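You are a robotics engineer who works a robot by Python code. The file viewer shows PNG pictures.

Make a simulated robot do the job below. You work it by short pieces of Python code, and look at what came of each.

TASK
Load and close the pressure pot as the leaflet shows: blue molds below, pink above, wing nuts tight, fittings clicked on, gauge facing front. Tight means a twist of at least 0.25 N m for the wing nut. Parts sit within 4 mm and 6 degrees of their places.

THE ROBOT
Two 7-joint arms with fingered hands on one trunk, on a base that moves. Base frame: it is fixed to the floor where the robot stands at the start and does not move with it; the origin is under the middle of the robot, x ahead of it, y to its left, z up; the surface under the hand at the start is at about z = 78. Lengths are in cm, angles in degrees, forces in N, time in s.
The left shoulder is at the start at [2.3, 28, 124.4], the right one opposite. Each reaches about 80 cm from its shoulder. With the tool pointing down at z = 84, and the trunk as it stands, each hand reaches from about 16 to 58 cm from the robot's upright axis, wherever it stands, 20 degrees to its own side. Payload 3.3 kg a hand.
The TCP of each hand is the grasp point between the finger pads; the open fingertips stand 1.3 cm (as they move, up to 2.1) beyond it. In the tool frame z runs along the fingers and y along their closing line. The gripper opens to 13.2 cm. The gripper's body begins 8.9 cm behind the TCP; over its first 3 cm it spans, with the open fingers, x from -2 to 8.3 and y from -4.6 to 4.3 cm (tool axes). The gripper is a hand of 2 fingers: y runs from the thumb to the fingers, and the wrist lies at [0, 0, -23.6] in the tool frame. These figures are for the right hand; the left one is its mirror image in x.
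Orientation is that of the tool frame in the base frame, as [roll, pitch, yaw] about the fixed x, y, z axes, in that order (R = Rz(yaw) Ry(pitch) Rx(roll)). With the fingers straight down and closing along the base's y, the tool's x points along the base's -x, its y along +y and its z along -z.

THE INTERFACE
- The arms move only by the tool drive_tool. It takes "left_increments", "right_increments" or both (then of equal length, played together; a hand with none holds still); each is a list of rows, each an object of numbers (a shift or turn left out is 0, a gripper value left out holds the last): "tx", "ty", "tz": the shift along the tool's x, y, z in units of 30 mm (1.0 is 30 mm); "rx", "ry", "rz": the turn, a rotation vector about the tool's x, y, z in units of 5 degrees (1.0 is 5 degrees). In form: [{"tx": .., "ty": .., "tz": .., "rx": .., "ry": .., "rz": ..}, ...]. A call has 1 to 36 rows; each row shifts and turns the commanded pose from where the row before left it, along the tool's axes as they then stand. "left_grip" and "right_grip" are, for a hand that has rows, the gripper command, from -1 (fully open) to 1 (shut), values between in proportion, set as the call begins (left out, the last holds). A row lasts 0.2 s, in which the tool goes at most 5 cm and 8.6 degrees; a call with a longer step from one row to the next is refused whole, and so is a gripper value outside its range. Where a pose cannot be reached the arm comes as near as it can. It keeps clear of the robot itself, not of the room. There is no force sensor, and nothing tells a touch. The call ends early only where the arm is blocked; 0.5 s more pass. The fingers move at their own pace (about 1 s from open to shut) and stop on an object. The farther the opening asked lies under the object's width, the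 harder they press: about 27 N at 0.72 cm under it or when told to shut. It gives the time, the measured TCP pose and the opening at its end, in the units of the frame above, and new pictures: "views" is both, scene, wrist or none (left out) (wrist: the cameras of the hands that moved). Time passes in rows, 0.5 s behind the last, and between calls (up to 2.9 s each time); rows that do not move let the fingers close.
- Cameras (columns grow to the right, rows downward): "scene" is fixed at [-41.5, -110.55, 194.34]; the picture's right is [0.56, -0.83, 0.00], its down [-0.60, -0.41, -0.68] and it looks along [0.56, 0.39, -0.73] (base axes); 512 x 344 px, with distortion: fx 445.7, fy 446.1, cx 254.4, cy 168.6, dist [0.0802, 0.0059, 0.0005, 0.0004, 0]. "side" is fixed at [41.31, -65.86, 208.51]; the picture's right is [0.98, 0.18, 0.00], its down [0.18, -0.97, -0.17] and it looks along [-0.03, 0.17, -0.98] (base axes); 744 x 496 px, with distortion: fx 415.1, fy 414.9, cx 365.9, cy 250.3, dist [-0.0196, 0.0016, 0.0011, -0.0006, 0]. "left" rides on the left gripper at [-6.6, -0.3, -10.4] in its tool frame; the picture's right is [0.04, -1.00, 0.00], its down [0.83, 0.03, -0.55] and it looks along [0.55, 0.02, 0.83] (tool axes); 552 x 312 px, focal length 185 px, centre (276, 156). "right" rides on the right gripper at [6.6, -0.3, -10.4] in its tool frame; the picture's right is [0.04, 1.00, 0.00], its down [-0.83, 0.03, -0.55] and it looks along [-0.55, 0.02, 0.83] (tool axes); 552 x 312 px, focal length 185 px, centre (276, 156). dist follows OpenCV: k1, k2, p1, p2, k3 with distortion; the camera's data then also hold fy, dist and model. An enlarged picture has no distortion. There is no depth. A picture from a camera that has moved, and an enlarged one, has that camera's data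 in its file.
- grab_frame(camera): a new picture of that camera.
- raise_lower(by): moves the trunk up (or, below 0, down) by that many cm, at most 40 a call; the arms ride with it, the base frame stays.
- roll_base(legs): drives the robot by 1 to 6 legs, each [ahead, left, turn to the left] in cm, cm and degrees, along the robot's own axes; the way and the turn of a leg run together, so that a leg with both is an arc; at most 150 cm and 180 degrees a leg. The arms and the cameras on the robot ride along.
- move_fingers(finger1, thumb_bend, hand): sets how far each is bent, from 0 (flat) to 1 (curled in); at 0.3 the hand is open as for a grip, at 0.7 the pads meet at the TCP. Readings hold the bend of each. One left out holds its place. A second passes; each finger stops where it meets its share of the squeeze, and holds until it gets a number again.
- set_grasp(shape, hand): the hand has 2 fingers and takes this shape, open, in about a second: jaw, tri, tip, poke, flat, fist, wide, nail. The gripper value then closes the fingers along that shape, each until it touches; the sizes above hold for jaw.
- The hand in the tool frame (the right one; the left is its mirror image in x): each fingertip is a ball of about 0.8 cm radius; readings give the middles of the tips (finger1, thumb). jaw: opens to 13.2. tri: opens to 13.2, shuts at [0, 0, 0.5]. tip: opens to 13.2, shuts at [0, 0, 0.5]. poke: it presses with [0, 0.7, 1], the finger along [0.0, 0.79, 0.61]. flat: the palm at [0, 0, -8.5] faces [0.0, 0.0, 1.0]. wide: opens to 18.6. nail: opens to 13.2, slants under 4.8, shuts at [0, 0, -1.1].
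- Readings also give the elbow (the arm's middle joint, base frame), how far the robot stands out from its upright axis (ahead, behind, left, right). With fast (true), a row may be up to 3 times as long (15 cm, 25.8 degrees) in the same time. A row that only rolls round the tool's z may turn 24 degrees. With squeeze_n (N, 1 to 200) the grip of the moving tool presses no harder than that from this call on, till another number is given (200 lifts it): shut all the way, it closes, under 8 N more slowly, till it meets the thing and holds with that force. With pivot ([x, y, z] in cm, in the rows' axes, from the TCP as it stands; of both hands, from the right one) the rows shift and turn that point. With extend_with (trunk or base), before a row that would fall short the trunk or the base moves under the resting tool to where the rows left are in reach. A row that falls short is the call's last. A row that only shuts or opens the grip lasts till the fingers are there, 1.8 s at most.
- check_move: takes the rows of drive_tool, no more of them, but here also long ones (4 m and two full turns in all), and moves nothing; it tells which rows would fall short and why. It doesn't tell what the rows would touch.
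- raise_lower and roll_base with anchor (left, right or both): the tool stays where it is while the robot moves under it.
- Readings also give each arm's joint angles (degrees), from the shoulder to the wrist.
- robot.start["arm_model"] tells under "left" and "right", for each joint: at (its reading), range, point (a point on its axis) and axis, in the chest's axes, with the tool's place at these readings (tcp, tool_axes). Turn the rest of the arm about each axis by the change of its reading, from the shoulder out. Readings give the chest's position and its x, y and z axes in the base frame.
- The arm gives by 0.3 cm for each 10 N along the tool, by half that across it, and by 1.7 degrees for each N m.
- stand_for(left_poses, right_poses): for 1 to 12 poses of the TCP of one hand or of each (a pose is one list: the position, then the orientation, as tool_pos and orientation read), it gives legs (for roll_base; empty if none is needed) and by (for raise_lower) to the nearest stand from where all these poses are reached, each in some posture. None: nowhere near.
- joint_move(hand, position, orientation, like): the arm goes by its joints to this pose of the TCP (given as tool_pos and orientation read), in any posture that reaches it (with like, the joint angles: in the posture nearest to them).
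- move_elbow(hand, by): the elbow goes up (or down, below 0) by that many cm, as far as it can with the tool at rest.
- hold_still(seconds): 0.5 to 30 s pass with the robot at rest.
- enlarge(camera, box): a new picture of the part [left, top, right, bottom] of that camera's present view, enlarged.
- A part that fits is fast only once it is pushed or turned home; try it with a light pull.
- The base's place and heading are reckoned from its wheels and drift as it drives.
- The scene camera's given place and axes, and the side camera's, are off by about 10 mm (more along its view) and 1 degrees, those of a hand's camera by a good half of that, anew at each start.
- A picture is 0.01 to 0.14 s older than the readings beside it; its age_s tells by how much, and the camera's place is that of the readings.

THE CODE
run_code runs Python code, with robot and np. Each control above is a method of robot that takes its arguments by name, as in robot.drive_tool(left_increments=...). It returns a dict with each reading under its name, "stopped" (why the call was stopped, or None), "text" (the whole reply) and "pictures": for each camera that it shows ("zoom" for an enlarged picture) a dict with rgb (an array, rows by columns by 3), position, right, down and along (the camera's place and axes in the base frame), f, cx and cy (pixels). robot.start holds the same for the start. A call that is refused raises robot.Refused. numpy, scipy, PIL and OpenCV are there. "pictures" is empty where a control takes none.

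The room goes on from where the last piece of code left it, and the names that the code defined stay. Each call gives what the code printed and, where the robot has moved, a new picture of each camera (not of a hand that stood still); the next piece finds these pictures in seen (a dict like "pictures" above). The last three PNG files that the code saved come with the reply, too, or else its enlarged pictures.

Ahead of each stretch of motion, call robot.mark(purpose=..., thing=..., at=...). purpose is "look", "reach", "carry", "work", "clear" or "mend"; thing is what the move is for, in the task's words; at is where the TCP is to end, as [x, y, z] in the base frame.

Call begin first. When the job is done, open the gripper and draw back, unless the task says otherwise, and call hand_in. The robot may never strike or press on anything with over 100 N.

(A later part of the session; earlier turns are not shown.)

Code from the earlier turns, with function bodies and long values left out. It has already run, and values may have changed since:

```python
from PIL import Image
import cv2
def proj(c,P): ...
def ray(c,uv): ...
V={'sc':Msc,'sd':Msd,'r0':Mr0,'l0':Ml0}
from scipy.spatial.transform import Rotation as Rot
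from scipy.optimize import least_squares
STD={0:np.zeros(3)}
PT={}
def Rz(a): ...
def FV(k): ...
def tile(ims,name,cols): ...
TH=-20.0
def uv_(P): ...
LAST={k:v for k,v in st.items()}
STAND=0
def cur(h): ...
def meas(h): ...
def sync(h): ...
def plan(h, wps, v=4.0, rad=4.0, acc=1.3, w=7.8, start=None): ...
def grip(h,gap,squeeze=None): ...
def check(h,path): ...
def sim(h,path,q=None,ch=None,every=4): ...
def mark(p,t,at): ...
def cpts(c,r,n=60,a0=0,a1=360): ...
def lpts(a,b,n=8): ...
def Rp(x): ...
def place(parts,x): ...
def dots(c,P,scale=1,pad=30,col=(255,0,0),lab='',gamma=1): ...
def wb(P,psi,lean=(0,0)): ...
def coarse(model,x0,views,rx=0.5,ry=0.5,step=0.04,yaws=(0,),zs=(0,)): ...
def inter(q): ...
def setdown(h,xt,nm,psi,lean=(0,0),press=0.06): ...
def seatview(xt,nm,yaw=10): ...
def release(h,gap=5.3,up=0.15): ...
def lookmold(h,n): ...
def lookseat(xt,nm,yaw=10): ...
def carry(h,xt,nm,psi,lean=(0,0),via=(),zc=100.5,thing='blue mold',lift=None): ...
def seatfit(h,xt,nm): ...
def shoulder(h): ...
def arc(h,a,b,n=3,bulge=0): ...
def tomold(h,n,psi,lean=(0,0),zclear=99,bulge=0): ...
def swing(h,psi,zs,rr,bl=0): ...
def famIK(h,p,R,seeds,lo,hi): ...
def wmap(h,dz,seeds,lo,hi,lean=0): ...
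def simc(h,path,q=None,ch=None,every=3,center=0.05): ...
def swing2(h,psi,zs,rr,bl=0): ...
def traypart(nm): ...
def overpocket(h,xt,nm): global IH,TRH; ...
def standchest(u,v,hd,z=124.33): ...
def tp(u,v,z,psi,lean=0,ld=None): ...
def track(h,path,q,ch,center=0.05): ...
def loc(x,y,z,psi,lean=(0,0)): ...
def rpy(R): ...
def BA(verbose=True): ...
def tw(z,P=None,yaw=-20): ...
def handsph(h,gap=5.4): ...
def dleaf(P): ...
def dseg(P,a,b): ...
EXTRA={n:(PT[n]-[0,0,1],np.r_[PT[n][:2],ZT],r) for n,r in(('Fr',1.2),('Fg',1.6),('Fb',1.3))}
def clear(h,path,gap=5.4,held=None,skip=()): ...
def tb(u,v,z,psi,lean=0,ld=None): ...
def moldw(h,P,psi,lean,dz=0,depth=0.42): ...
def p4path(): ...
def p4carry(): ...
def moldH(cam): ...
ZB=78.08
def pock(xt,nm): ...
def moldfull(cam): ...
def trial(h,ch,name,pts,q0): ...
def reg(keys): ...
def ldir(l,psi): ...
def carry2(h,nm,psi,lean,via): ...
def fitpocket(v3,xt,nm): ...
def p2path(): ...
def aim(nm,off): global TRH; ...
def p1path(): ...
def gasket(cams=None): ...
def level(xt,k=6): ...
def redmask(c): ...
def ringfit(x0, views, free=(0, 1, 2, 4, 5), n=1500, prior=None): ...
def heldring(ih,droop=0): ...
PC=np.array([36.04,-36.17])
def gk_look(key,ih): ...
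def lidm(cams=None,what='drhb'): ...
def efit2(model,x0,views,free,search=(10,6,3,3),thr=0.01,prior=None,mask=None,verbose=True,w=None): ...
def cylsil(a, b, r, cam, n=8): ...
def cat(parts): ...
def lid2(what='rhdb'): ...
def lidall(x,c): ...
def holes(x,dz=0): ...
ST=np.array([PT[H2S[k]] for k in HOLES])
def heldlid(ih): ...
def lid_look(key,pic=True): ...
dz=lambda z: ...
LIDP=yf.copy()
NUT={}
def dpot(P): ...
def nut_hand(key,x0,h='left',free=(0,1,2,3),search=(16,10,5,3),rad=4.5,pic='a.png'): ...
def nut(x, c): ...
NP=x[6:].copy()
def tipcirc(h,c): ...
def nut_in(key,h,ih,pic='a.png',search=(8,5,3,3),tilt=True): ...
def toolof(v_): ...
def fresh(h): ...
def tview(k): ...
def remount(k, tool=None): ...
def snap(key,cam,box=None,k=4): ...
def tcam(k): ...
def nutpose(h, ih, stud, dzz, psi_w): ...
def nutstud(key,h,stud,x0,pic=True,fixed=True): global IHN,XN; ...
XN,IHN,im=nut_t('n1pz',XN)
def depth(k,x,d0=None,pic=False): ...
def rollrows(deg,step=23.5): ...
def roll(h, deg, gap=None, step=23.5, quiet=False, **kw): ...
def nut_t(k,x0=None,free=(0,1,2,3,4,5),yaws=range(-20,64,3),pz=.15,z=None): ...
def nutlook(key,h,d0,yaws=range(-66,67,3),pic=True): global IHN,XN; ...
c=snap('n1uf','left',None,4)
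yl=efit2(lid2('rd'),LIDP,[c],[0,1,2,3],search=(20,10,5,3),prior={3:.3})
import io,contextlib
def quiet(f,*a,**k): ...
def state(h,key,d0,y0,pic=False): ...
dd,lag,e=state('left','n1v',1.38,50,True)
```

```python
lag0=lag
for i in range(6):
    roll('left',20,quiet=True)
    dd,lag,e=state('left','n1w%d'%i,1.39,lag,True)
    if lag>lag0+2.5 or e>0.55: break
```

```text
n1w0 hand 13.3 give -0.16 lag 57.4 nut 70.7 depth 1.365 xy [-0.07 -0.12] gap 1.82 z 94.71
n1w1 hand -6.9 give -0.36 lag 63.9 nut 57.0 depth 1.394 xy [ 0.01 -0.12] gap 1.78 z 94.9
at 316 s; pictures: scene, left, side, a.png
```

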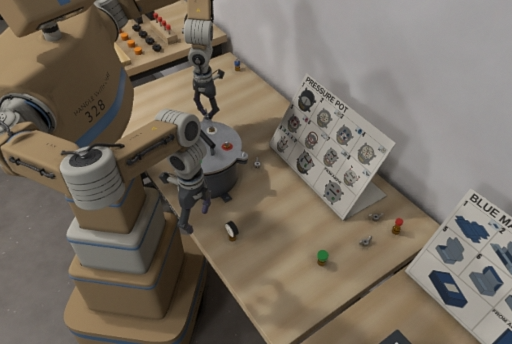

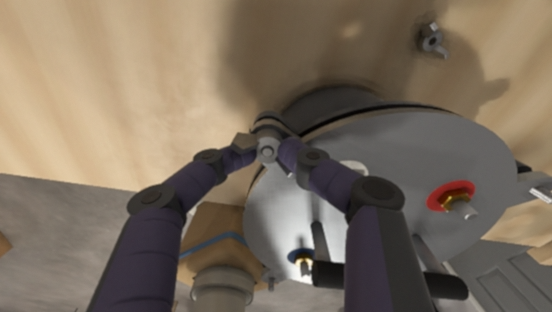

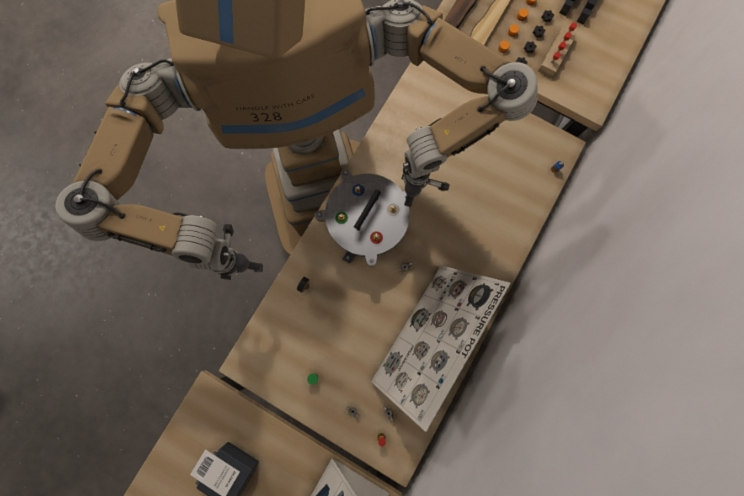

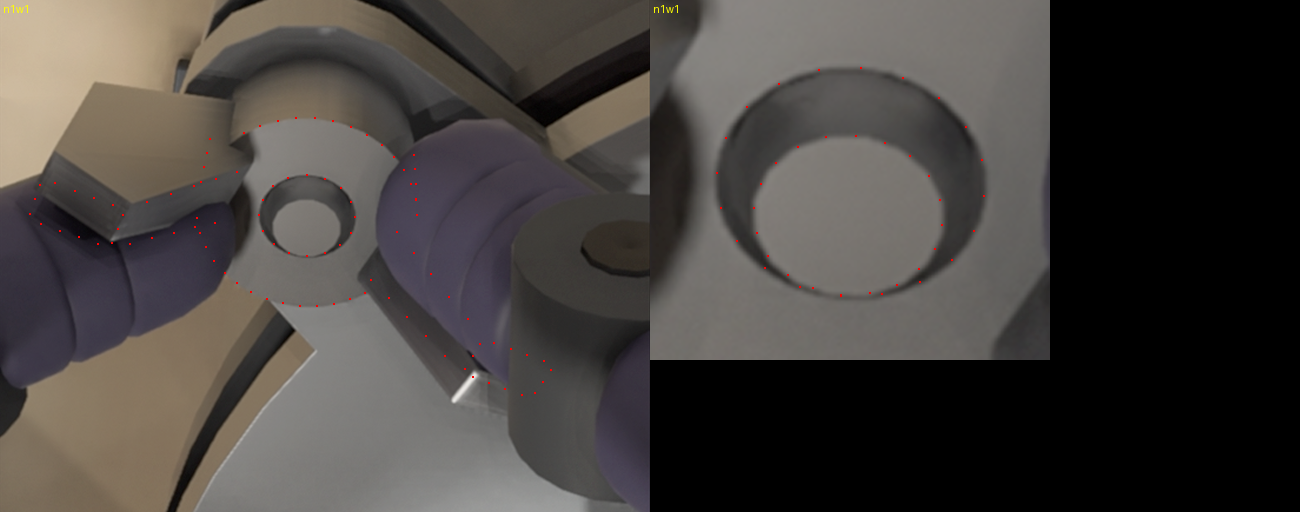

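```python
def nutw(x,c):  # nut with the wing faces that look at the camera; x[14]=height of the outer lower corner, x[15]=height of the root
    R,h,ho,a0,a1,a2,hz,t,zb,zr=x[6:16];Rm=Rp(x);cp=(np.array(c['position'])-x[:3])@Rm
    parts=[cpts([0,0,h],R,14,25,155),cpts([0,0,h],R,14,205,335),cpts([0,0,h],ho,16)]
    for s in(-1,1):
        for k in(-1,1):
            parts+=[lpts([s*a1,k*t,hz],[s*a2,k*t,hz],6),lpts([s*a0,k*.3,h],[s*a1,k*t,hz],6)]
        parts+=[lpts([s*a1,-t,hz],[s*a1,t,hz],4),lpts([s*a2,-t,hz],[s*a2,t,hz],4)]
        k=1 if cp[1]>0 else -1
        parts+=[lpts([s*a2,k*t,hz],[s*(a2+x[16]),k*(t+.03),zb],8),lpts([s*(a2+x[16]),k*(t+.03),zb],[s*1.0,k*.3,zr],10)]
    return place(parts,x)
c,F=tcam('n1r');x=np.r_[-0.07,-0.04,-1.25,58,0,0,NP,1.45,.45,0]
x=efit2(nutw,x,[c],[0,1,2,3,9,10,11,12,13,14,15,16],search=(14,10,6,4,3));print(x.round(2));NW=x[6:].copy()
ims=[dots(c,nutw(x,c)[0],600,pad=60,gamma=.8)]
def lagfit(k,x0,free=(0,1,3),span=8):
    c,F=tcam(k);x=np.r_[x0[:6],NW];x=coarse(lambda q:nutw(q,c),x,[c],rx=.12,ry=.12,step=.03,yaws=np.arange(-span,span+.1,1.))
    x=efit2(nutw,x,[c],list(free),search=(4,3,2),thr=.006,verbose=False);return x,dots(c,nutw(x,c)[0],600,pad=60,gamma=.8,lab=k)
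x=np.r_[-.05,-.1,-1.5,56,0,0]
for k in('n1v','n1w0','n1w1'):
    x,im=lagfit(k,x,free=(0,1,2,3));print(k,x[:4].round(2));ims.append(im)
XW=x;tile(ims,'a.png',2)
```

```text
efit n [128] med 0.26 inl 0.84
[-0.05 -0.04 -1.24 58.91  0.    0.    1.    1.2   0.43  0.61  1.61  2.32  2.58  0.2   1.17  0.41 -0.11]
n1v [-0.03 -0.13 -1.6  56.48]
n1w0 [-0.05 -0.09 -1.56 56.99]
n1w1 [-0.01 -0.11 -1.67 56.86]
at 316 s; pictures: a.png
```

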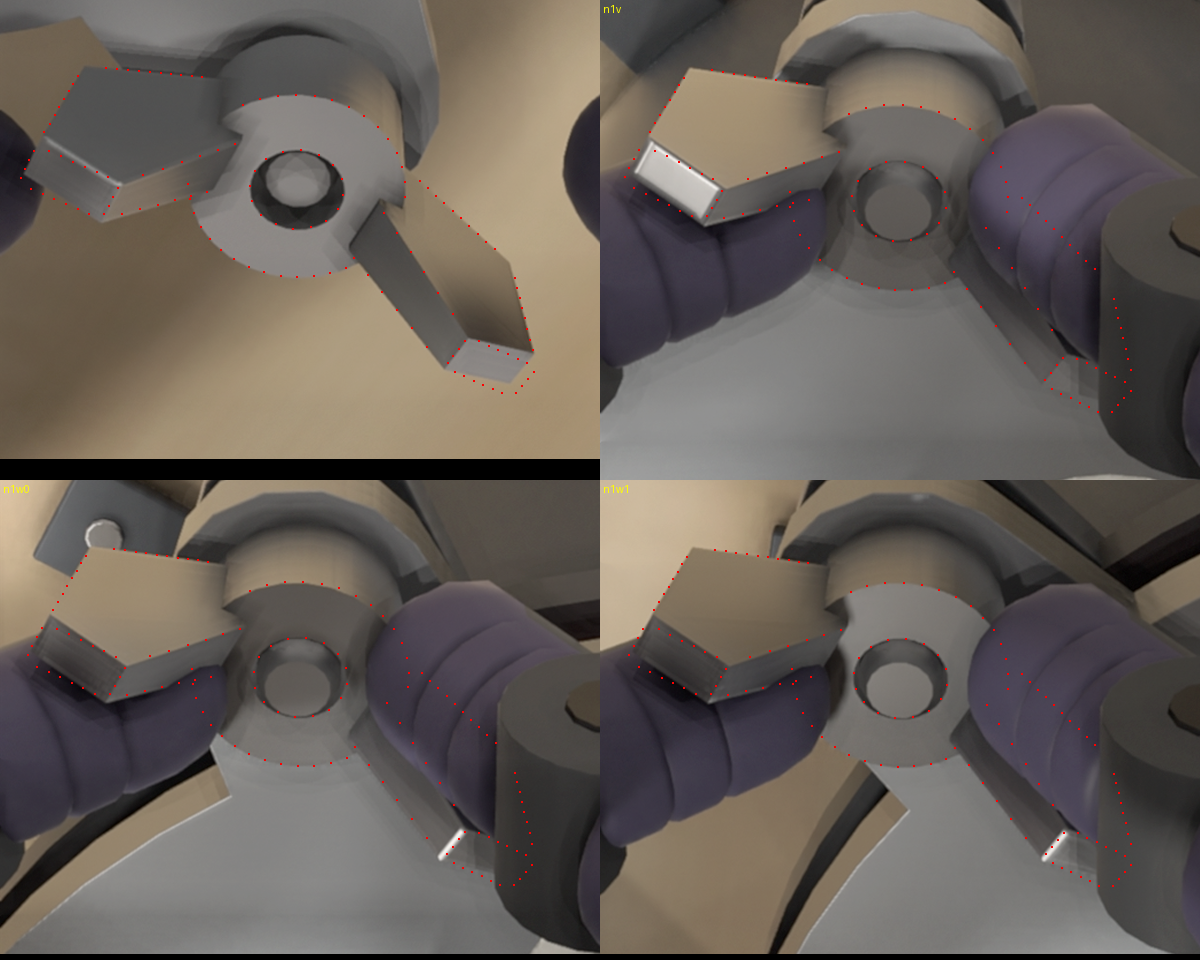

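```python
def state(h,key,d0=1.39,pic=True):
    global XW
    snap(key,h,[225,105,315,215] if h=='left' else [237,105,327,215],6);XW,im=lagfit(key,XW)
    dd,im2=quiet(depth,key,np.r_[XW[:6],NP],d0);m=meas(h);e=m[3]-cur(h)[3]
    if pic: tile([im,im2],'a.png',2)
    print('%s hand %.1f give %.2f lag %.1f nut %.1f depth %.3f xy'%(key,m[3],e,XW[3],m[3]+XW[3],dd),XW[:2].round(2),'gap',LAST[h+'_finger_gap'],'z',round(m[2],2),'q7',LAST[h+'_joint angles'][6]);return dd,XW[3],e
XW[2]=-1.6;lag0=57
for i in range(6):
    roll('left',18,quiet=True)
    dd,lag,e=state('left','n1x%d'%i)
    if lag>lag0+2 or e>0.55: break
```

```text
n1x0 hand -24.5 give 0.04 lag 56.8 nut 32.3 depth 1.381 xy [-0.04 -0.1 ] gap 1.76 z 94.91 q7 -53.1
n1x1 hand -42.5 give 0.04 lag 57.0 nut 14.5 depth 1.394 xy [-0.02 -0.11] gap 1.76 z 94.88 q7 -70.9
n1x2 hand -60.3 give 0.24 lag 57.0 nut -3.3 depth 1.395 xy [-0.04 -0.1 ] gap 1.75 z 94.89 q7 -88.5
n1x3 hand -78.6 give -0.06 lag 57.0 nut -21.6 depth 1.408 xy [-0.03 -0.11] gap 1.82 z 94.75 q7 -106.8
n1x4 hand -96.6 give -0.06 lag 57.4 nut -39.2 depth 1.421 xy [-0.03 -0.11] gap 1.82 z 94.74 q7 -124.7
n1x5 hand -114.3 give 0.24 lag 58.1 nut -56.2 depth 1.423 xy [-0.05 -0.11] gap 1.82 z 94.81 q7 -142.2
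at 321 s; pictures: scene, left, side, a.png
```

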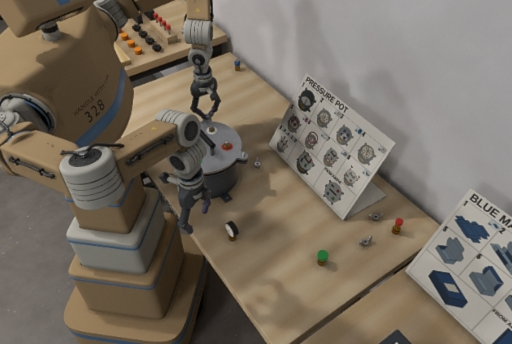

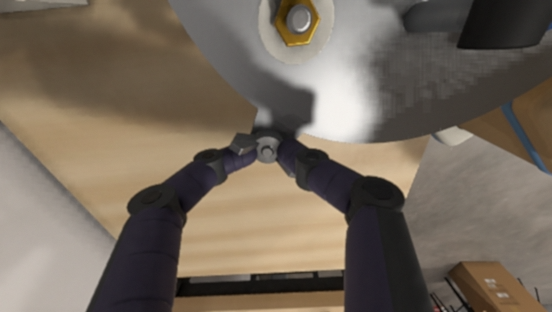

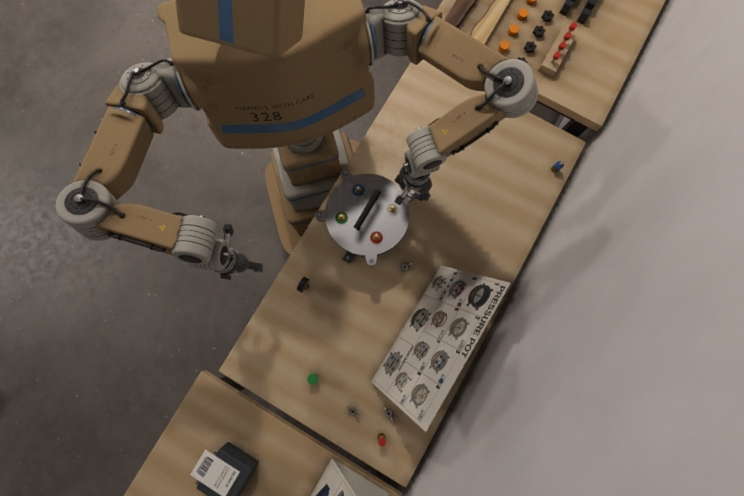

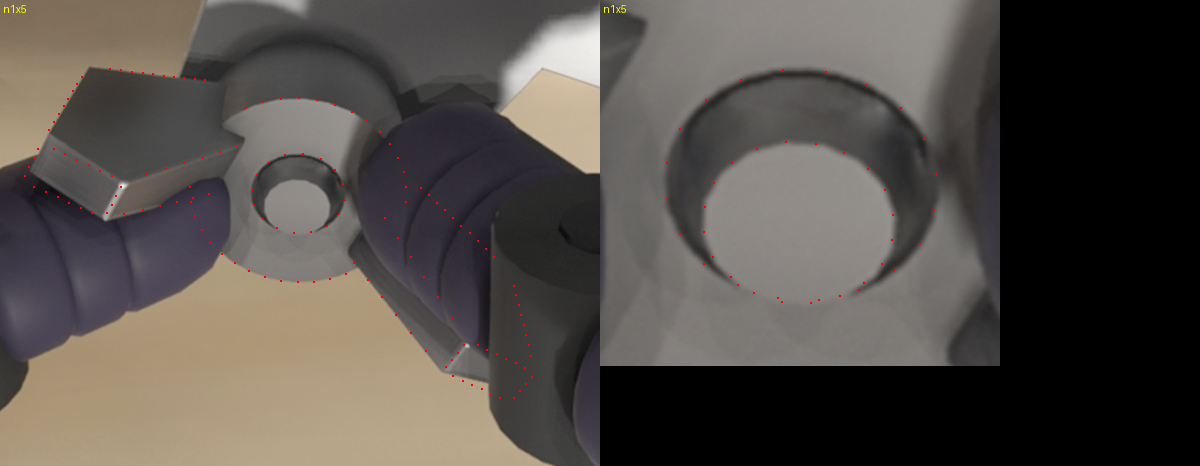

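```python
for i in range(2):
    roll('left',13,quiet=True)
    dd,lag,e=state('left','n1y%d'%i,1.43)
    if lag>lag0+8 or e>1.0: break
print(LAST['left_fingertips'])
```

```text
n1y0 hand -127.3 give 0.24 lag 58.8 nut -68.5 depth 1.426 xy [-0.04 -0.11] gap 1.83 z 94.78 q7 -155.5
n1y1 hand -140.0 give 0.54 lag 59.1 nut -80.9 depth 1.428 xy [-0.04 -0.11] gap 1.83 z 94.79 q7 -168.1
[[-0.02, 1.47, 0.33], [-0.02, -1.35, 0.35]]
at 322 s; pictures: scene, left, side, a.png
```

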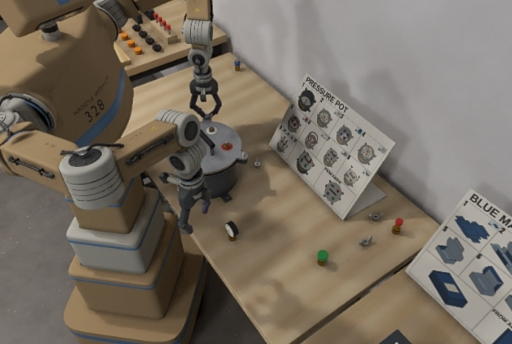

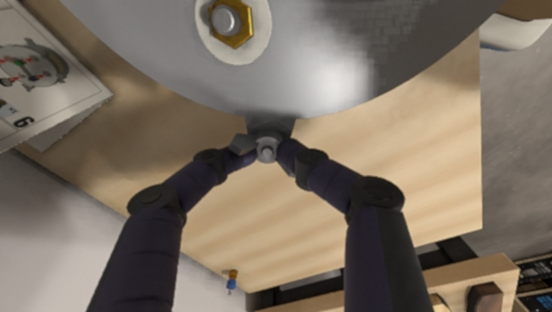

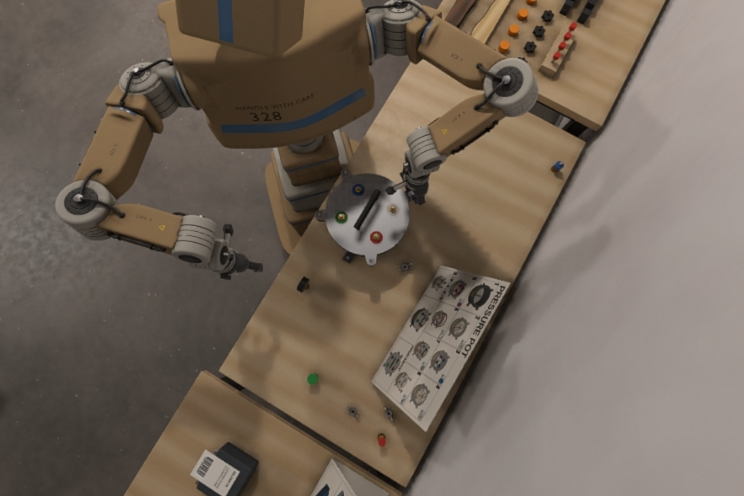

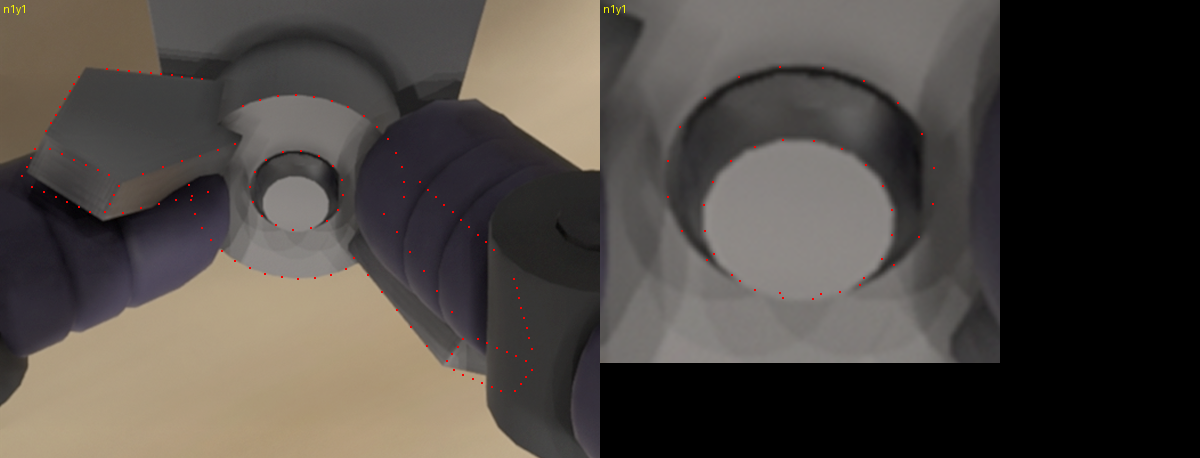

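```python
def springback(h,k1,k2):
    # yaw and shift of the hand between two pictures, from the lid's edges and marks
    out=[]
    for k in(k1,k2):
        V[k]['tool']=V[k1]['tool'];remount(k);c=FV(k)
        y=efit2(lid2('rd'),LIDP if not out else out[0],[c],[0,1,2,3],search=(20,10,5,3),verbose=False,mask=lambda c,P,uv:uv[:,1]<c['cy']*0.9)
        out.append(y)
    return out[1][3]-out[0][3]
def imgyaw(h,k1,k2):
    # the same from the far background: matched image points, pure turn about the tool's z plus a small shift
    a,b=[cv2.cvtColor(V[k]['rgb'],cv2.COLOR_RGB2GRAY) for k in(k1,k2)];ca,F=tcam(k1);cb,_=tcam(k2)
    M=np.array([[1,0,ca['cx']-cb['cx']],[0,1,ca['cy']-cb['cy']]],float);b=cv2.warpAffine(b,M,a.shape[::-1])
    H,W=a.shape;m=np.zeros_like(a);m[30:-30,30:-30]=255;m[int(H*.33):,int(W*.08):int(W*.92)]=0
    p=cv2.goodFeaturesToTrack(a,400,0.01,15,mask=m,blockSize=9);q,st,er=cv2.calcOpticalFlowPyrLK(a,b,p,None,winSize=(41,41),maxLevel=3)
    p,q=p[st[:,0]==1,0],q[st[:,0]==1,0];da,db=ray(ca,p),ray(ca,q)
    r=lambda y:(Rot.from_rotvec(np.radians(y)).apply(db)-da).ravel()*ca['f']
    s=least_squares(r,np.zeros(3),loss='cauchy',f_scale=1);return s.x,len(p),np.median(abs(s.fun))
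snap('t1','left',None,4);m1=meas('left')
grip('left',4.9);snap('t2','left',None,4)
print('reading',(meas('left')-m1).round(2),'lid',springback('left','t1','t2'),'image',imgyaw('left','t1','t2'))
XW[2]=-1.6;state('left','n1z',1.43)
tile([Image.fromarray(V[k]['rgb']).resize((1100,620)) for k in('t1','t2')],'b.png',1)
```

```text
left t 323.6 meas [  46.68  -28.43   94.93 -140.2     0.     -0.  ] err [ 0.04 -0.25  0.23  0.34  0.    0.  ] gap 4.95 q [112.3, 33.9, -128.1, 127.7, -59.0, -0.7, -168.2] elb [60.07, -17.61, 136.07]
 tips [[0.0, 3.26, 0.55], [0.05, -3.43, 0.51]] bend [0.55, 0.55]
reading [ 0.1  -0.26  0.14 -0.2  -0.14  0.01] lid 0.07580688089916521 image (array([-0.27332081, -0.00921075, -0.20813081]), 166, np.float64(0.2229410780396542))
n1z hand -140.2 give 0.34 lag 59.2 nut -81.0 depth 1.419 xy [-0.07  0.02] gap 4.95 z 94.93 q7 -168.2
at 324 s; pictures: scene, left, side, a.png, b.png
```

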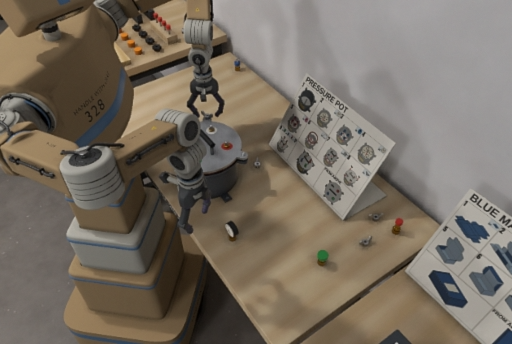

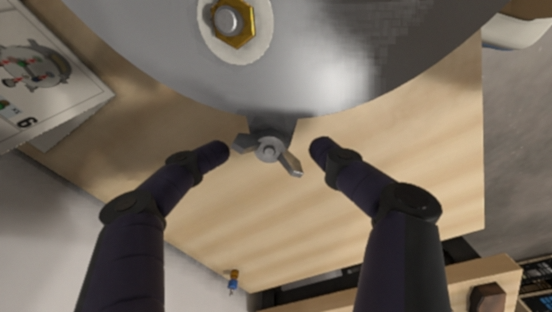

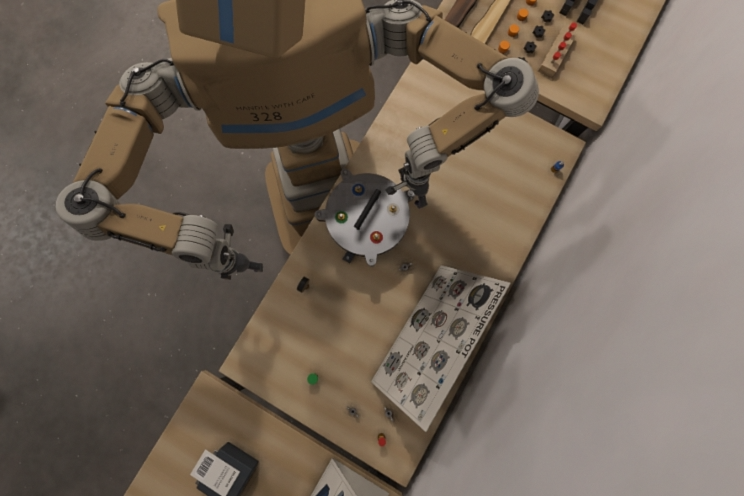

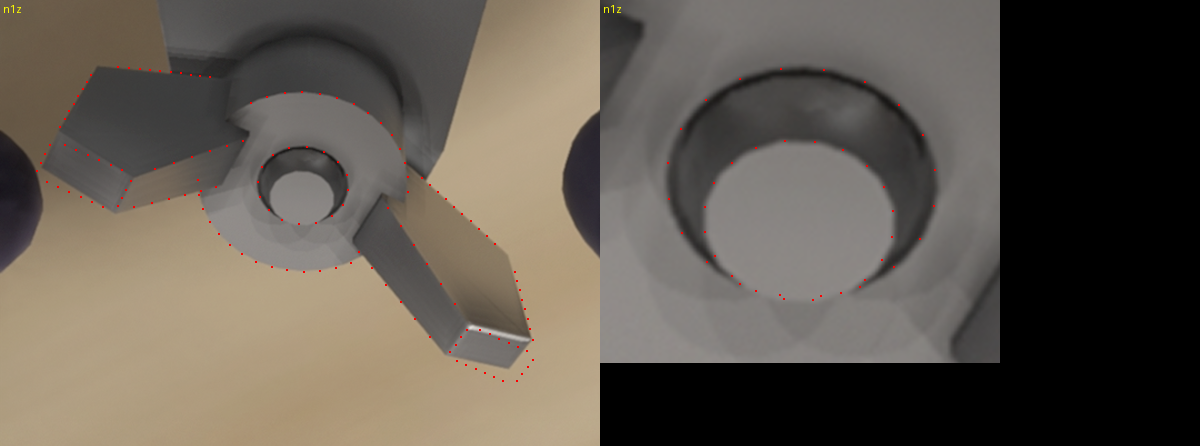

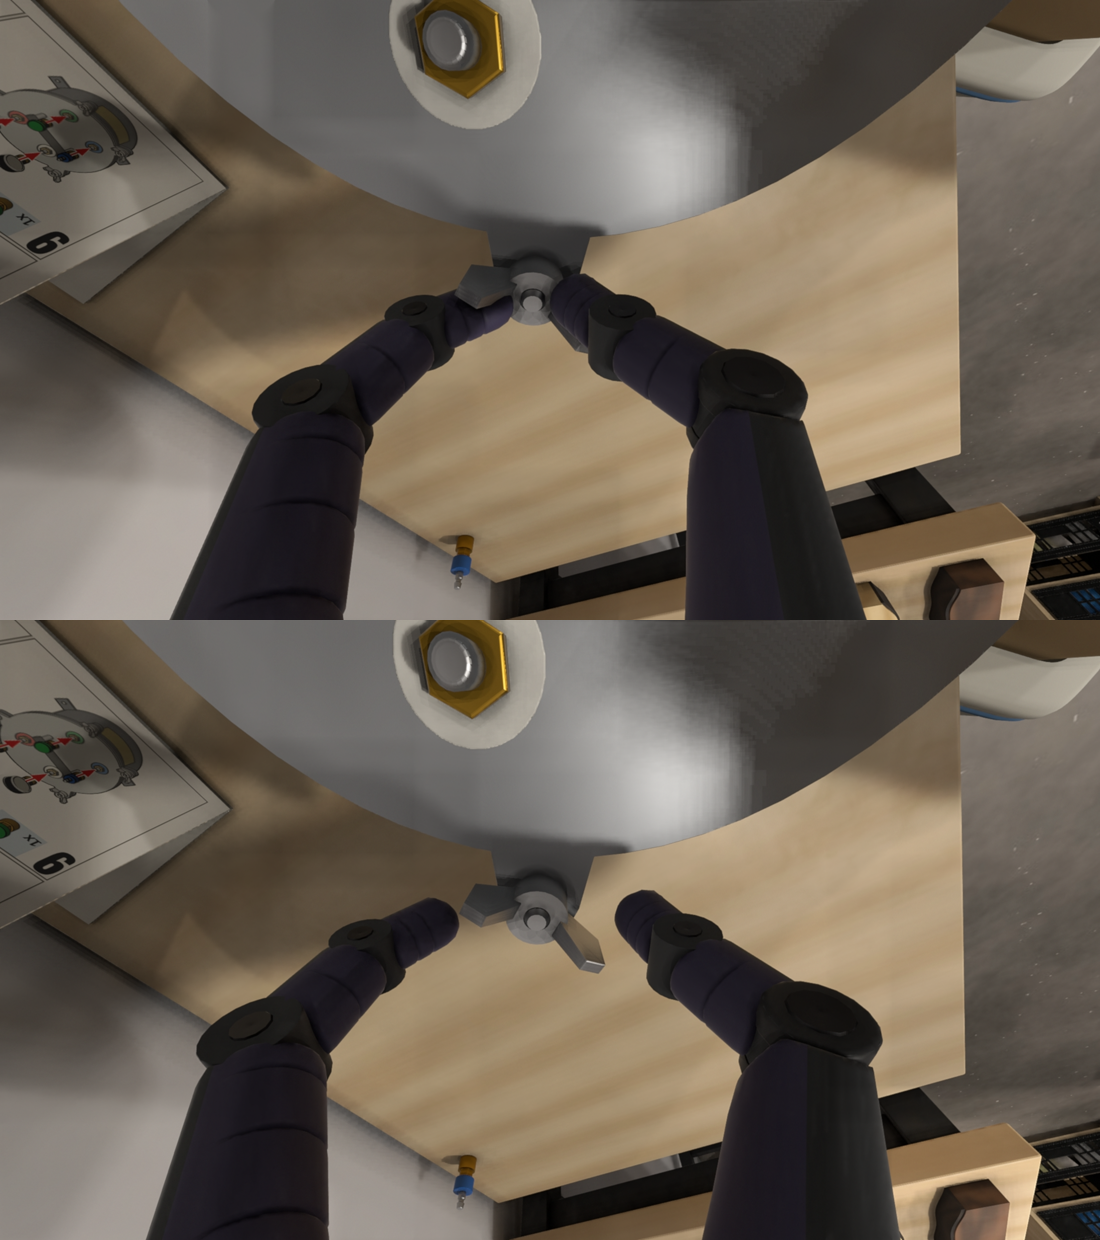

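```python
roll('left',-187)
roll('left',20,gap=0,squeeze_n=20,quiet=True);XW[3]=58
dd,lag,e=state('left','n1A',1.43)
for i in range(3):
    if lag>lag0+8 or e>0.9: break
    roll('left',15,quiet=True)
    dd,lag,e=state('left','n1B%d'%i,1.44)
print(LAST['left_fingertips'])
```

```text
left t 325.9 meas [ 46.73 -28.39  94.93  46.6    0.    -0.  ] err [ 0.09 -0.21  0.23  0.14  0.    0.  ] gap 4.89 q [107.2, 36.8, -120.1, 127.5, -66.3, -1.4, 18.0] elb [61.17, -17.0, 133.71]
n1A hand 26.6 give 0.14 lag 57.8 nut 84.4 depth 1.446 xy [-0.01 -0.13] gap 1.47 z 94.76 q7 -2.0
n1B0 hand 11.8 give 0.34 lag 57.9 nut 69.7 depth 1.391 xy [-0.01 -0.11] gap 1.46 z 94.76 q7 -16.9
n1B1 hand -3.0 give 0.54 lag 58.1 nut 55.1 depth 1.449 xy [-0.02 -0.08] gap 1.43 z 94.77 q7 -31.3
n1B2 hand -17.8 give 0.74 lag 57.8 nut 40.0 depth 1.458 xy [-0.04 -0.05] gap 1.43 z 94.81 q7 -46.3
[[-0.07, 1.47, 0.5], [-0.03, -1.43, 0.32]]
at 330 s; pictures: scene, left, side, a.png
```

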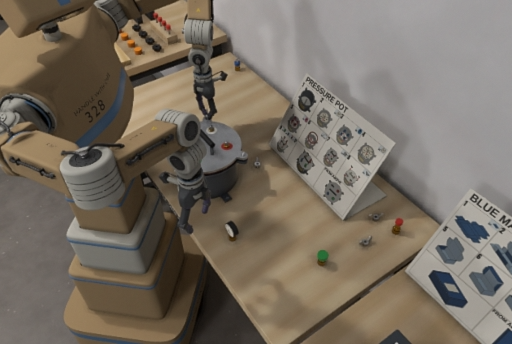

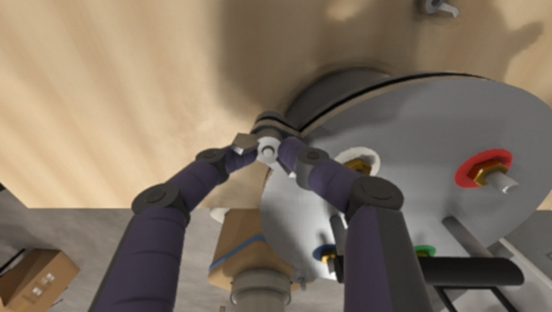

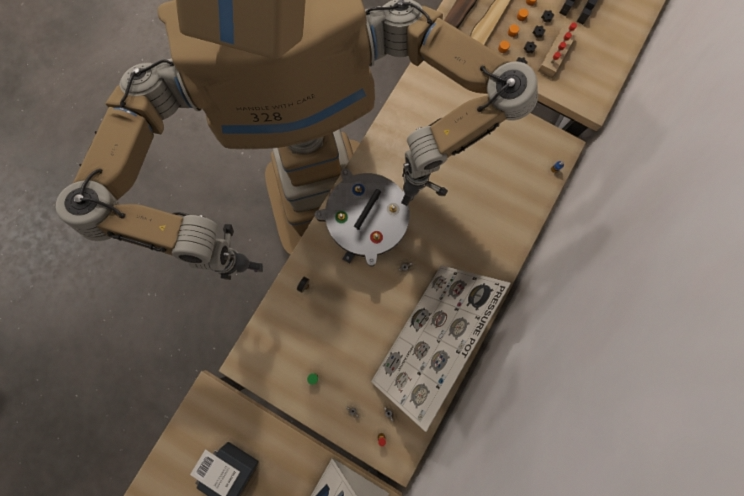

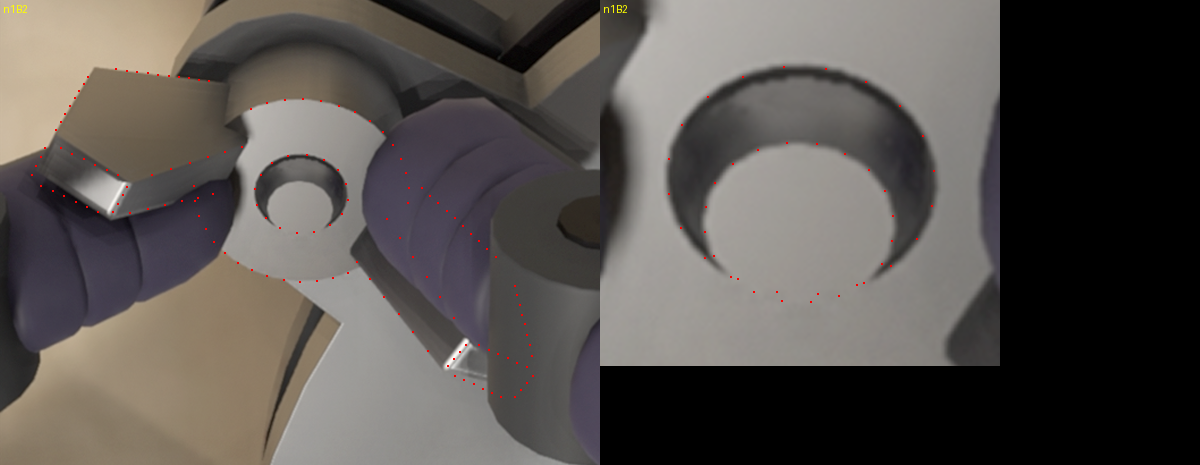

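```python
def cast(c,uv):
    d=ray(c,uv);o=np.array(c['position']);out=np.zeros_like(d);kind=np.zeros(len(d),int)
    for i,di in enumerate(d):
        if di[2]>-1e-3: out[i]=o+di*150;kind[i]=4;continue
        P=o+di*(93.19-o[2])/di[2]
        if np.hypot(*(P[:2]-PC))<12.4 or min(np.hypot(*(P-s)[:2]) for s in ST)<1.8: out[i]=P;kind[i]=1;continue
        P=o+di*(ZB-o[2])/di[2];u,v_,_=uv_(P)
        if -16.6<u<49.8 and abs(v_)<61.5: out[i]=P;kind[i]=2
        elif u>49.5: t=(49.5-uv_(o)[0])/(u-uv_(o)[0]);out[i]=o+(P-o)*t;kind[i]=3
        else: out[i]=o+di*(40-o[2])/di[2];kind[i]=4
    return out,kind
def motion(k1,k2,pic=None):
    V[k2]['tool']=V[k1]['tool'];remount(k1);remount(k2);ca,cb=FV(k1),FV(k2)
    a,b=[cv2.cvtColor(c['rgb'],cv2.COLOR_RGB2GRAY) for c in(ca,cb)]
    b=cv2.warpAffine(b,np.array([[1,0,ca['cx']-cb['cx']],[0,1,ca['cy']-cb['cy']]],float),a.shape[::-1])
    H,W=a.shape;m=np.zeros_like(a);m[30:-30,30:-30]=255
    cv2.fillPoly(m,[np.array([[.35,.36],[.65,.36],[.83,.58],[.86,1],[.62,1],[.6,.7],[.5,.6],[.38,.7],[.36,1],[.12,1],[.15,.58]])@np.diag([W,H])//1 .__int__()][:0] or [(np.array([[.35,.36],[.65,.36],[.83,.58],[.86,1],[.6,1],[.6,.7],[.5,.62],[.38,.7],[.36,1],[.12,1],[.15,.58]])*[W,H]).astype(np.int32)],0)
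    p=cv2.goodFeaturesToTrack(a,300,0.01,20,mask=m,blockSize=9);q,st,er=cv2.calcOpticalFlowPyrLK(a,b,p,None,winSize=(31,31),maxLevel=3)
    p,q=p[st[:,0]==1,0].astype(float),q[st[:,0]==1,0].astype(float);P,kind=cast(ca,p);o=np.array(ca['position'])
    r=lambda y:(proj(ca,Rot.from_rotvec(np.radians(y[:3])).inv().apply(P-o-y[3:])+o)-q).ravel()
    s=least_squares(r,np.zeros(6),loss='cauchy',f_scale=.5);J=s.jac;cov=np.linalg.inv(J.T@J)*.35**2
    print('turn',s.x[:3].round(2),'+-',np.sqrt(cov[2,2]).round(2),'shift',s.x[3:].round(2),'n',np.bincount(kind,minlength=5)[1:],'med',np.median(abs(s.fun)).round(2));return s.x
motion('t1','t2')
roll('left',15,quiet=True);dd,lag,e=state('left','n1C',1.46)
snap('t1','left',None,4)
```

```text
turn [-0.18 -0.07 -0.21] +- 0.0 shift [ 0.06 -0.03  0.05] n [34 57  6 68] med 0.4
n1C hand -33.2 give 0.34 lag 58.8 nut 25.6 depth 1.460 xy [-0.04 -0.05] gap 1.42 z 94.81 q7 -61.5
at 331 s; pictures: scene, left, side, a.png
```

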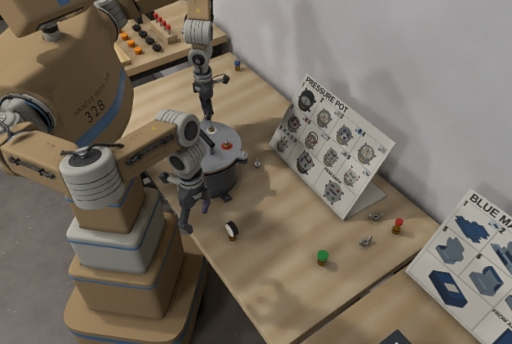

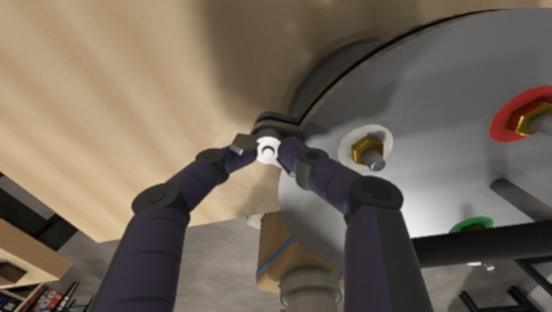

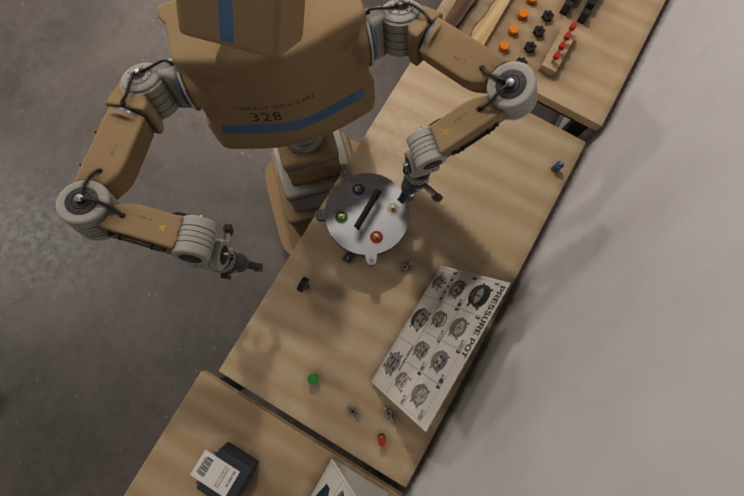

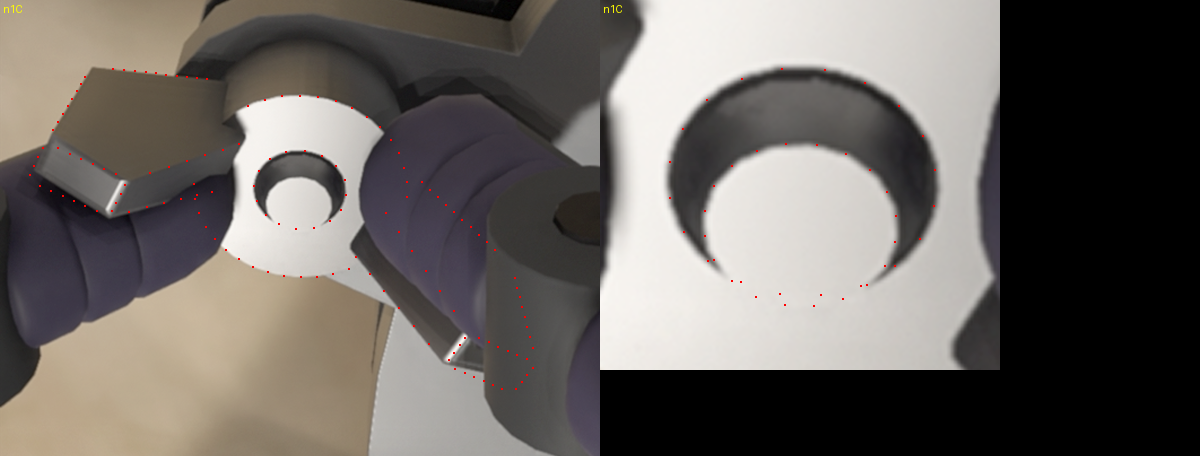

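```python
E=[]
for i in range(5):
    roll('left',20,quiet=True)
    dd,lag,e=state('left','n1D%d'%i,1.47);E.append(e)
    if lag>lag0+8 or e>1.3 or (len(E)>1 and np.mean(E[-2:])>0.95): break
snap('t1','left',None,4)
print(LAST['left_fingertips'])
```

```text
n1D0 hand -53.0 give 0.54 lag 58.4 nut 5.4 depth 1.466 xy [-0.04 -0.06] gap 1.43 z 94.8 q7 -81.2
n1D1 hand -73.0 give 0.54 lag 59.2 nut -13.8 depth 1.469 xy [-0.04 -0.05] gap 1.36 z 94.8 q7 -101.2
n1D2 hand -92.0 give 1.54 lag 63.0 nut -29.0 depth 1.476 xy [-0.03 -0.04] gap 1.36 z 94.81 q7 -120.1
[[-0.05, 1.44, 0.42], [-0.02, -1.33, 0.44]]
at 334 s; pictures: scene, left, side, a.png
```

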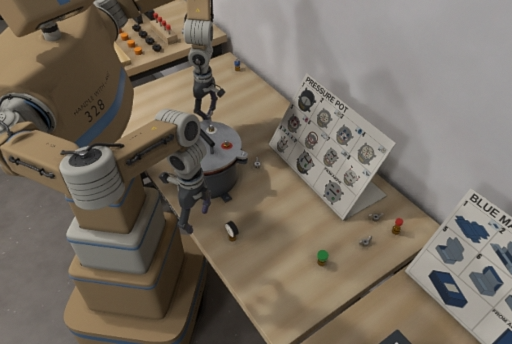

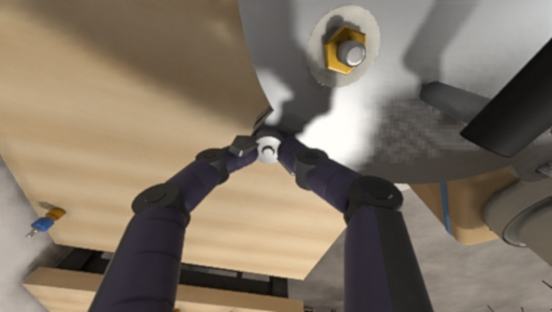

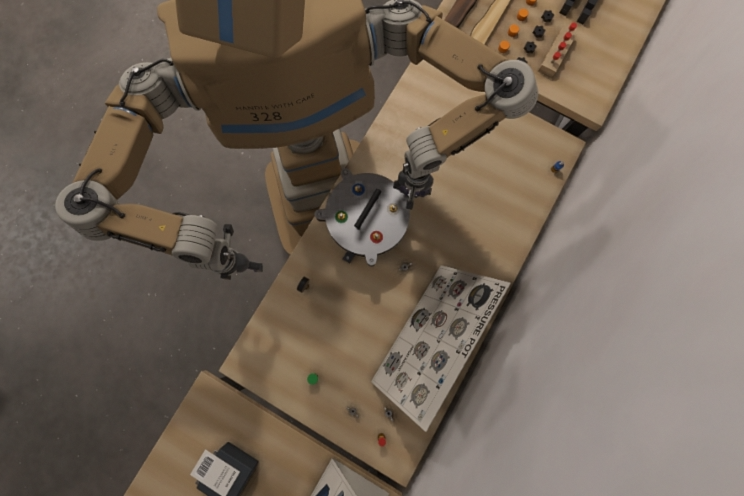

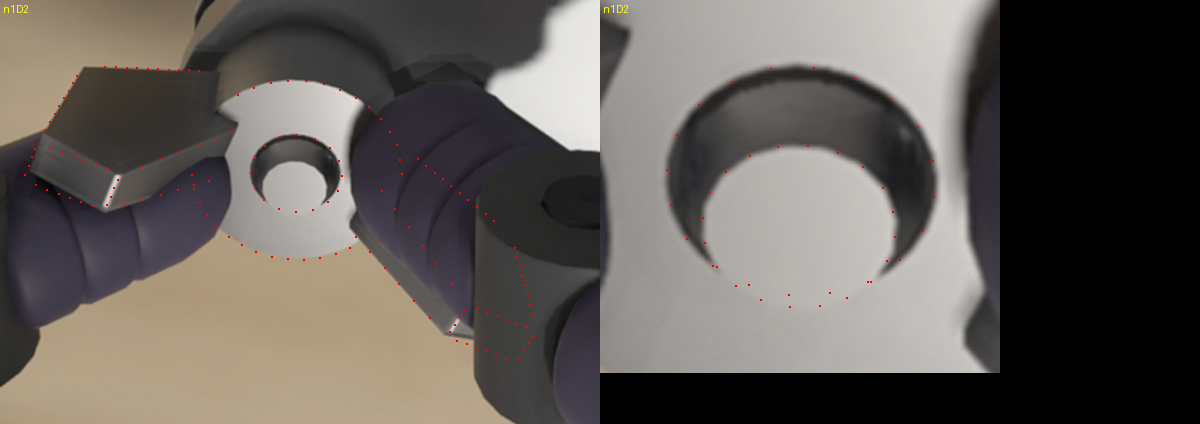

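```python
mark('clear','wing nut',cur('left')+dz(4))
grip('left',4.9);snap('t2','left',None,4);motion('t1','t2');state('left','n1E',1.47)
sync('left');w0=cur('left');w0[4:]=0;n2=NUT['N2']
EXTRA['nutBL']=(PT['SBL']+[0,0,-.2],PT['SBL']+[0,0,-.1],2.6)
print('psi table now',w0[3]+STD[STAND][2]-TH)
for ps in(n2[3],n2[3]-180):
    wg=wb(np.r_[n2[:2],ZB+1.38],ps)
    pa=plan('left',[(w0+dz(3.8),2.0),np.r_[tb(19,3,97,0)[:3],(w0[3]+wg[3])/2,0,0],np.r_[tb(19,-5,88,0)[:3],wg[3:]],(wg+dz(2.2),2),(wg,1)],v=4,rad=3)
    print('psi',ps-TH);r=check('left',pa);clear('left',pa[3:],gap=3.6);q=sim('left',pa,every=5)
```

```text
left t 335.8 meas [ 46.68 -28.32  94.84 -93.2   -0.01  -0.1 ] err [ 0.04 -0.14  0.14  0.34 -0.01 -0.1 ] gap 4.95 q [110.8, 34.5, -125.9, 127.4, -61.1, -0.8, -121.4] elb [60.35, -17.26, 135.4]
 tips [[-0.07, 3.27, 0.54], [-0.03, -3.32, 0.46]] bend [0.55, 0.55]
turn [ 0.04 -0.11 -1.56] +- 0.0 shift [-0.15 -0.01  0.  ] n [65 10 11 42] med 1.46
n1E hand -93.2 give 0.34 lag 64.3 nut -28.9 depth 1.491 xy [-0.03  0.02] gap 4.95 z 94.84 q7 -121.4
psi table now -72.65916924335843
psi 57.16696762145932
check 24 every row is in reach
left fingertips at the last pose, as now bent (base frame): [[47.0, -44.8, 78.9], [50.9, -50.2, 79.0]]
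clear {'pot': (0.7, 5, [19.0, -5.0, 87.0]), 'bench': (-0.2, 0, [17.0, -6.0, 79.0]), 'nutBL': (1.1, 0, [10.0, 10.0, 98.0])}
0 [ 46.7 -28.3  95.7 -93.2  -0.   -0.1] [ 112.   34. -125.  127.  -62.    1. -122.] 0.0 elbow [ 60. -17. 136.]
5 [ 50.  -33.5  97.9 -63.9   0.    0. ] [ 113.   33. -124.  111.  -64.   10. -104.] 0.0 elbow [ 60. -18. 137.]
10 [ 53.8 -40.2  96.5 -25.    0.    0. ] [ 106.   25. -122.   85.  -66.   16.  -82.] 0.0 elbow [ 58. -21. 134.]
15 [ 52.1 -44.7  91.1  13.9   0.    0. ] [  94.   15. -118.   63.  -67.   15.  -51.] 0.0 elbow [ 54. -25. 128.]
20 [ 49.5 -47.5  83.   36.6   0.    0. ] [  80.   -1. -123.   32.  -62.   20.  -37.] 0.02 elbow [ 46. -28. 121.]
23 [ 49.  -47.6  79.5  36.6   0.    0. ] [  73.   -8. -138.   19.  -53.   32.  -33.] 0.01 elbow [ 43. -28. 118.]
psi -122.83303237854068
check 15 left hand would fall short: row 8, 9, 10 (row 8: joint 3, 7 at its end (1 is at the shoulder); short by 2.4 cm and 5.0 degrees; another posture of the arm reaches the last pose; with extend_with the robot looks for a place from which the rows are in reach)
left fingertips at the last pose, as now bent (base frame): [[50.9, -50.2, 79.0], [47.0, -44.9, 78.9]]
clear {'pot': (0.4, 4, [18.0, -5.0, 86.0]), 'bench': (-0.2, 0, [17.0, -6.0, 79.0]), 'nutBL': (2.0, 0, [13.0, 8.0, 98.0])}
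0 [ 46.7 -28.3  95.7 -93.2  -0.   -0.1] [ 112.   34. -125.  127.  -62.    1. -122.] 0.02 elbow [ 60. -17. 136.]
5 [  53.4  -39.7   96.5 -118.5    0.     0. ] [ 110.   24. -130.   89.  -59.   19. -171.] 0.0 elbow [ 57. -21. 136.]
7 [  52.3  -44.3   91.6 -133.3    0.     0. ] [ 108.    9. -147.   80.  -38.   22. -170.] 1.91 elbow [ 52. -26. 135.]
8 [  51.4  -46.4   88.9 -140.3    0.     0. ] [ 104.    4. -147.   77.  -37.   18. -170.] 3.88 elbow [ 50. -27. 133.]
9 [  50.6  -47.3   86.4 -143.1    0.     0. ] [ 100.    2. -147.   75.  -37.   16. -170.] 4.73 elbow [ 49. -28. 131.]
10 [  50.   -47.5   84.5 -143.4    0.     0. ] [  97.    1. -147.   73.  -36.   14. -170.] 4.87 elbow [ 49. -28. 129.]
11 [  49.4  -47.5   82.7 -143.4    0.     0. ] [  95.    0. -147.   70.  -36.   13. -170.] 4.94 elbow [ 48. -29. 128.]
12 [  49.1  -47.6   81.2 -143.4    0.     0. ] [  92.   -0. -147.   68.  -36.   12. -170.] 5.11 elbow [ 48. -29. 127.]
13 [  49.   -47.6   80.2 -143.4    0.     0. ] [  92.    2. -147.   72.  -32.    9. -170.] 5.48 elbow [ 49. -28. 126.]
14 [  49.   -47.6   79.5 -143.4    0.     0. ] [  92.    3. -147.   74.  -30.    7. -170.] 5.95 elbow [ 50. -28. 126.]
at 336 s; pictures: scene, left, side, a.png
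```

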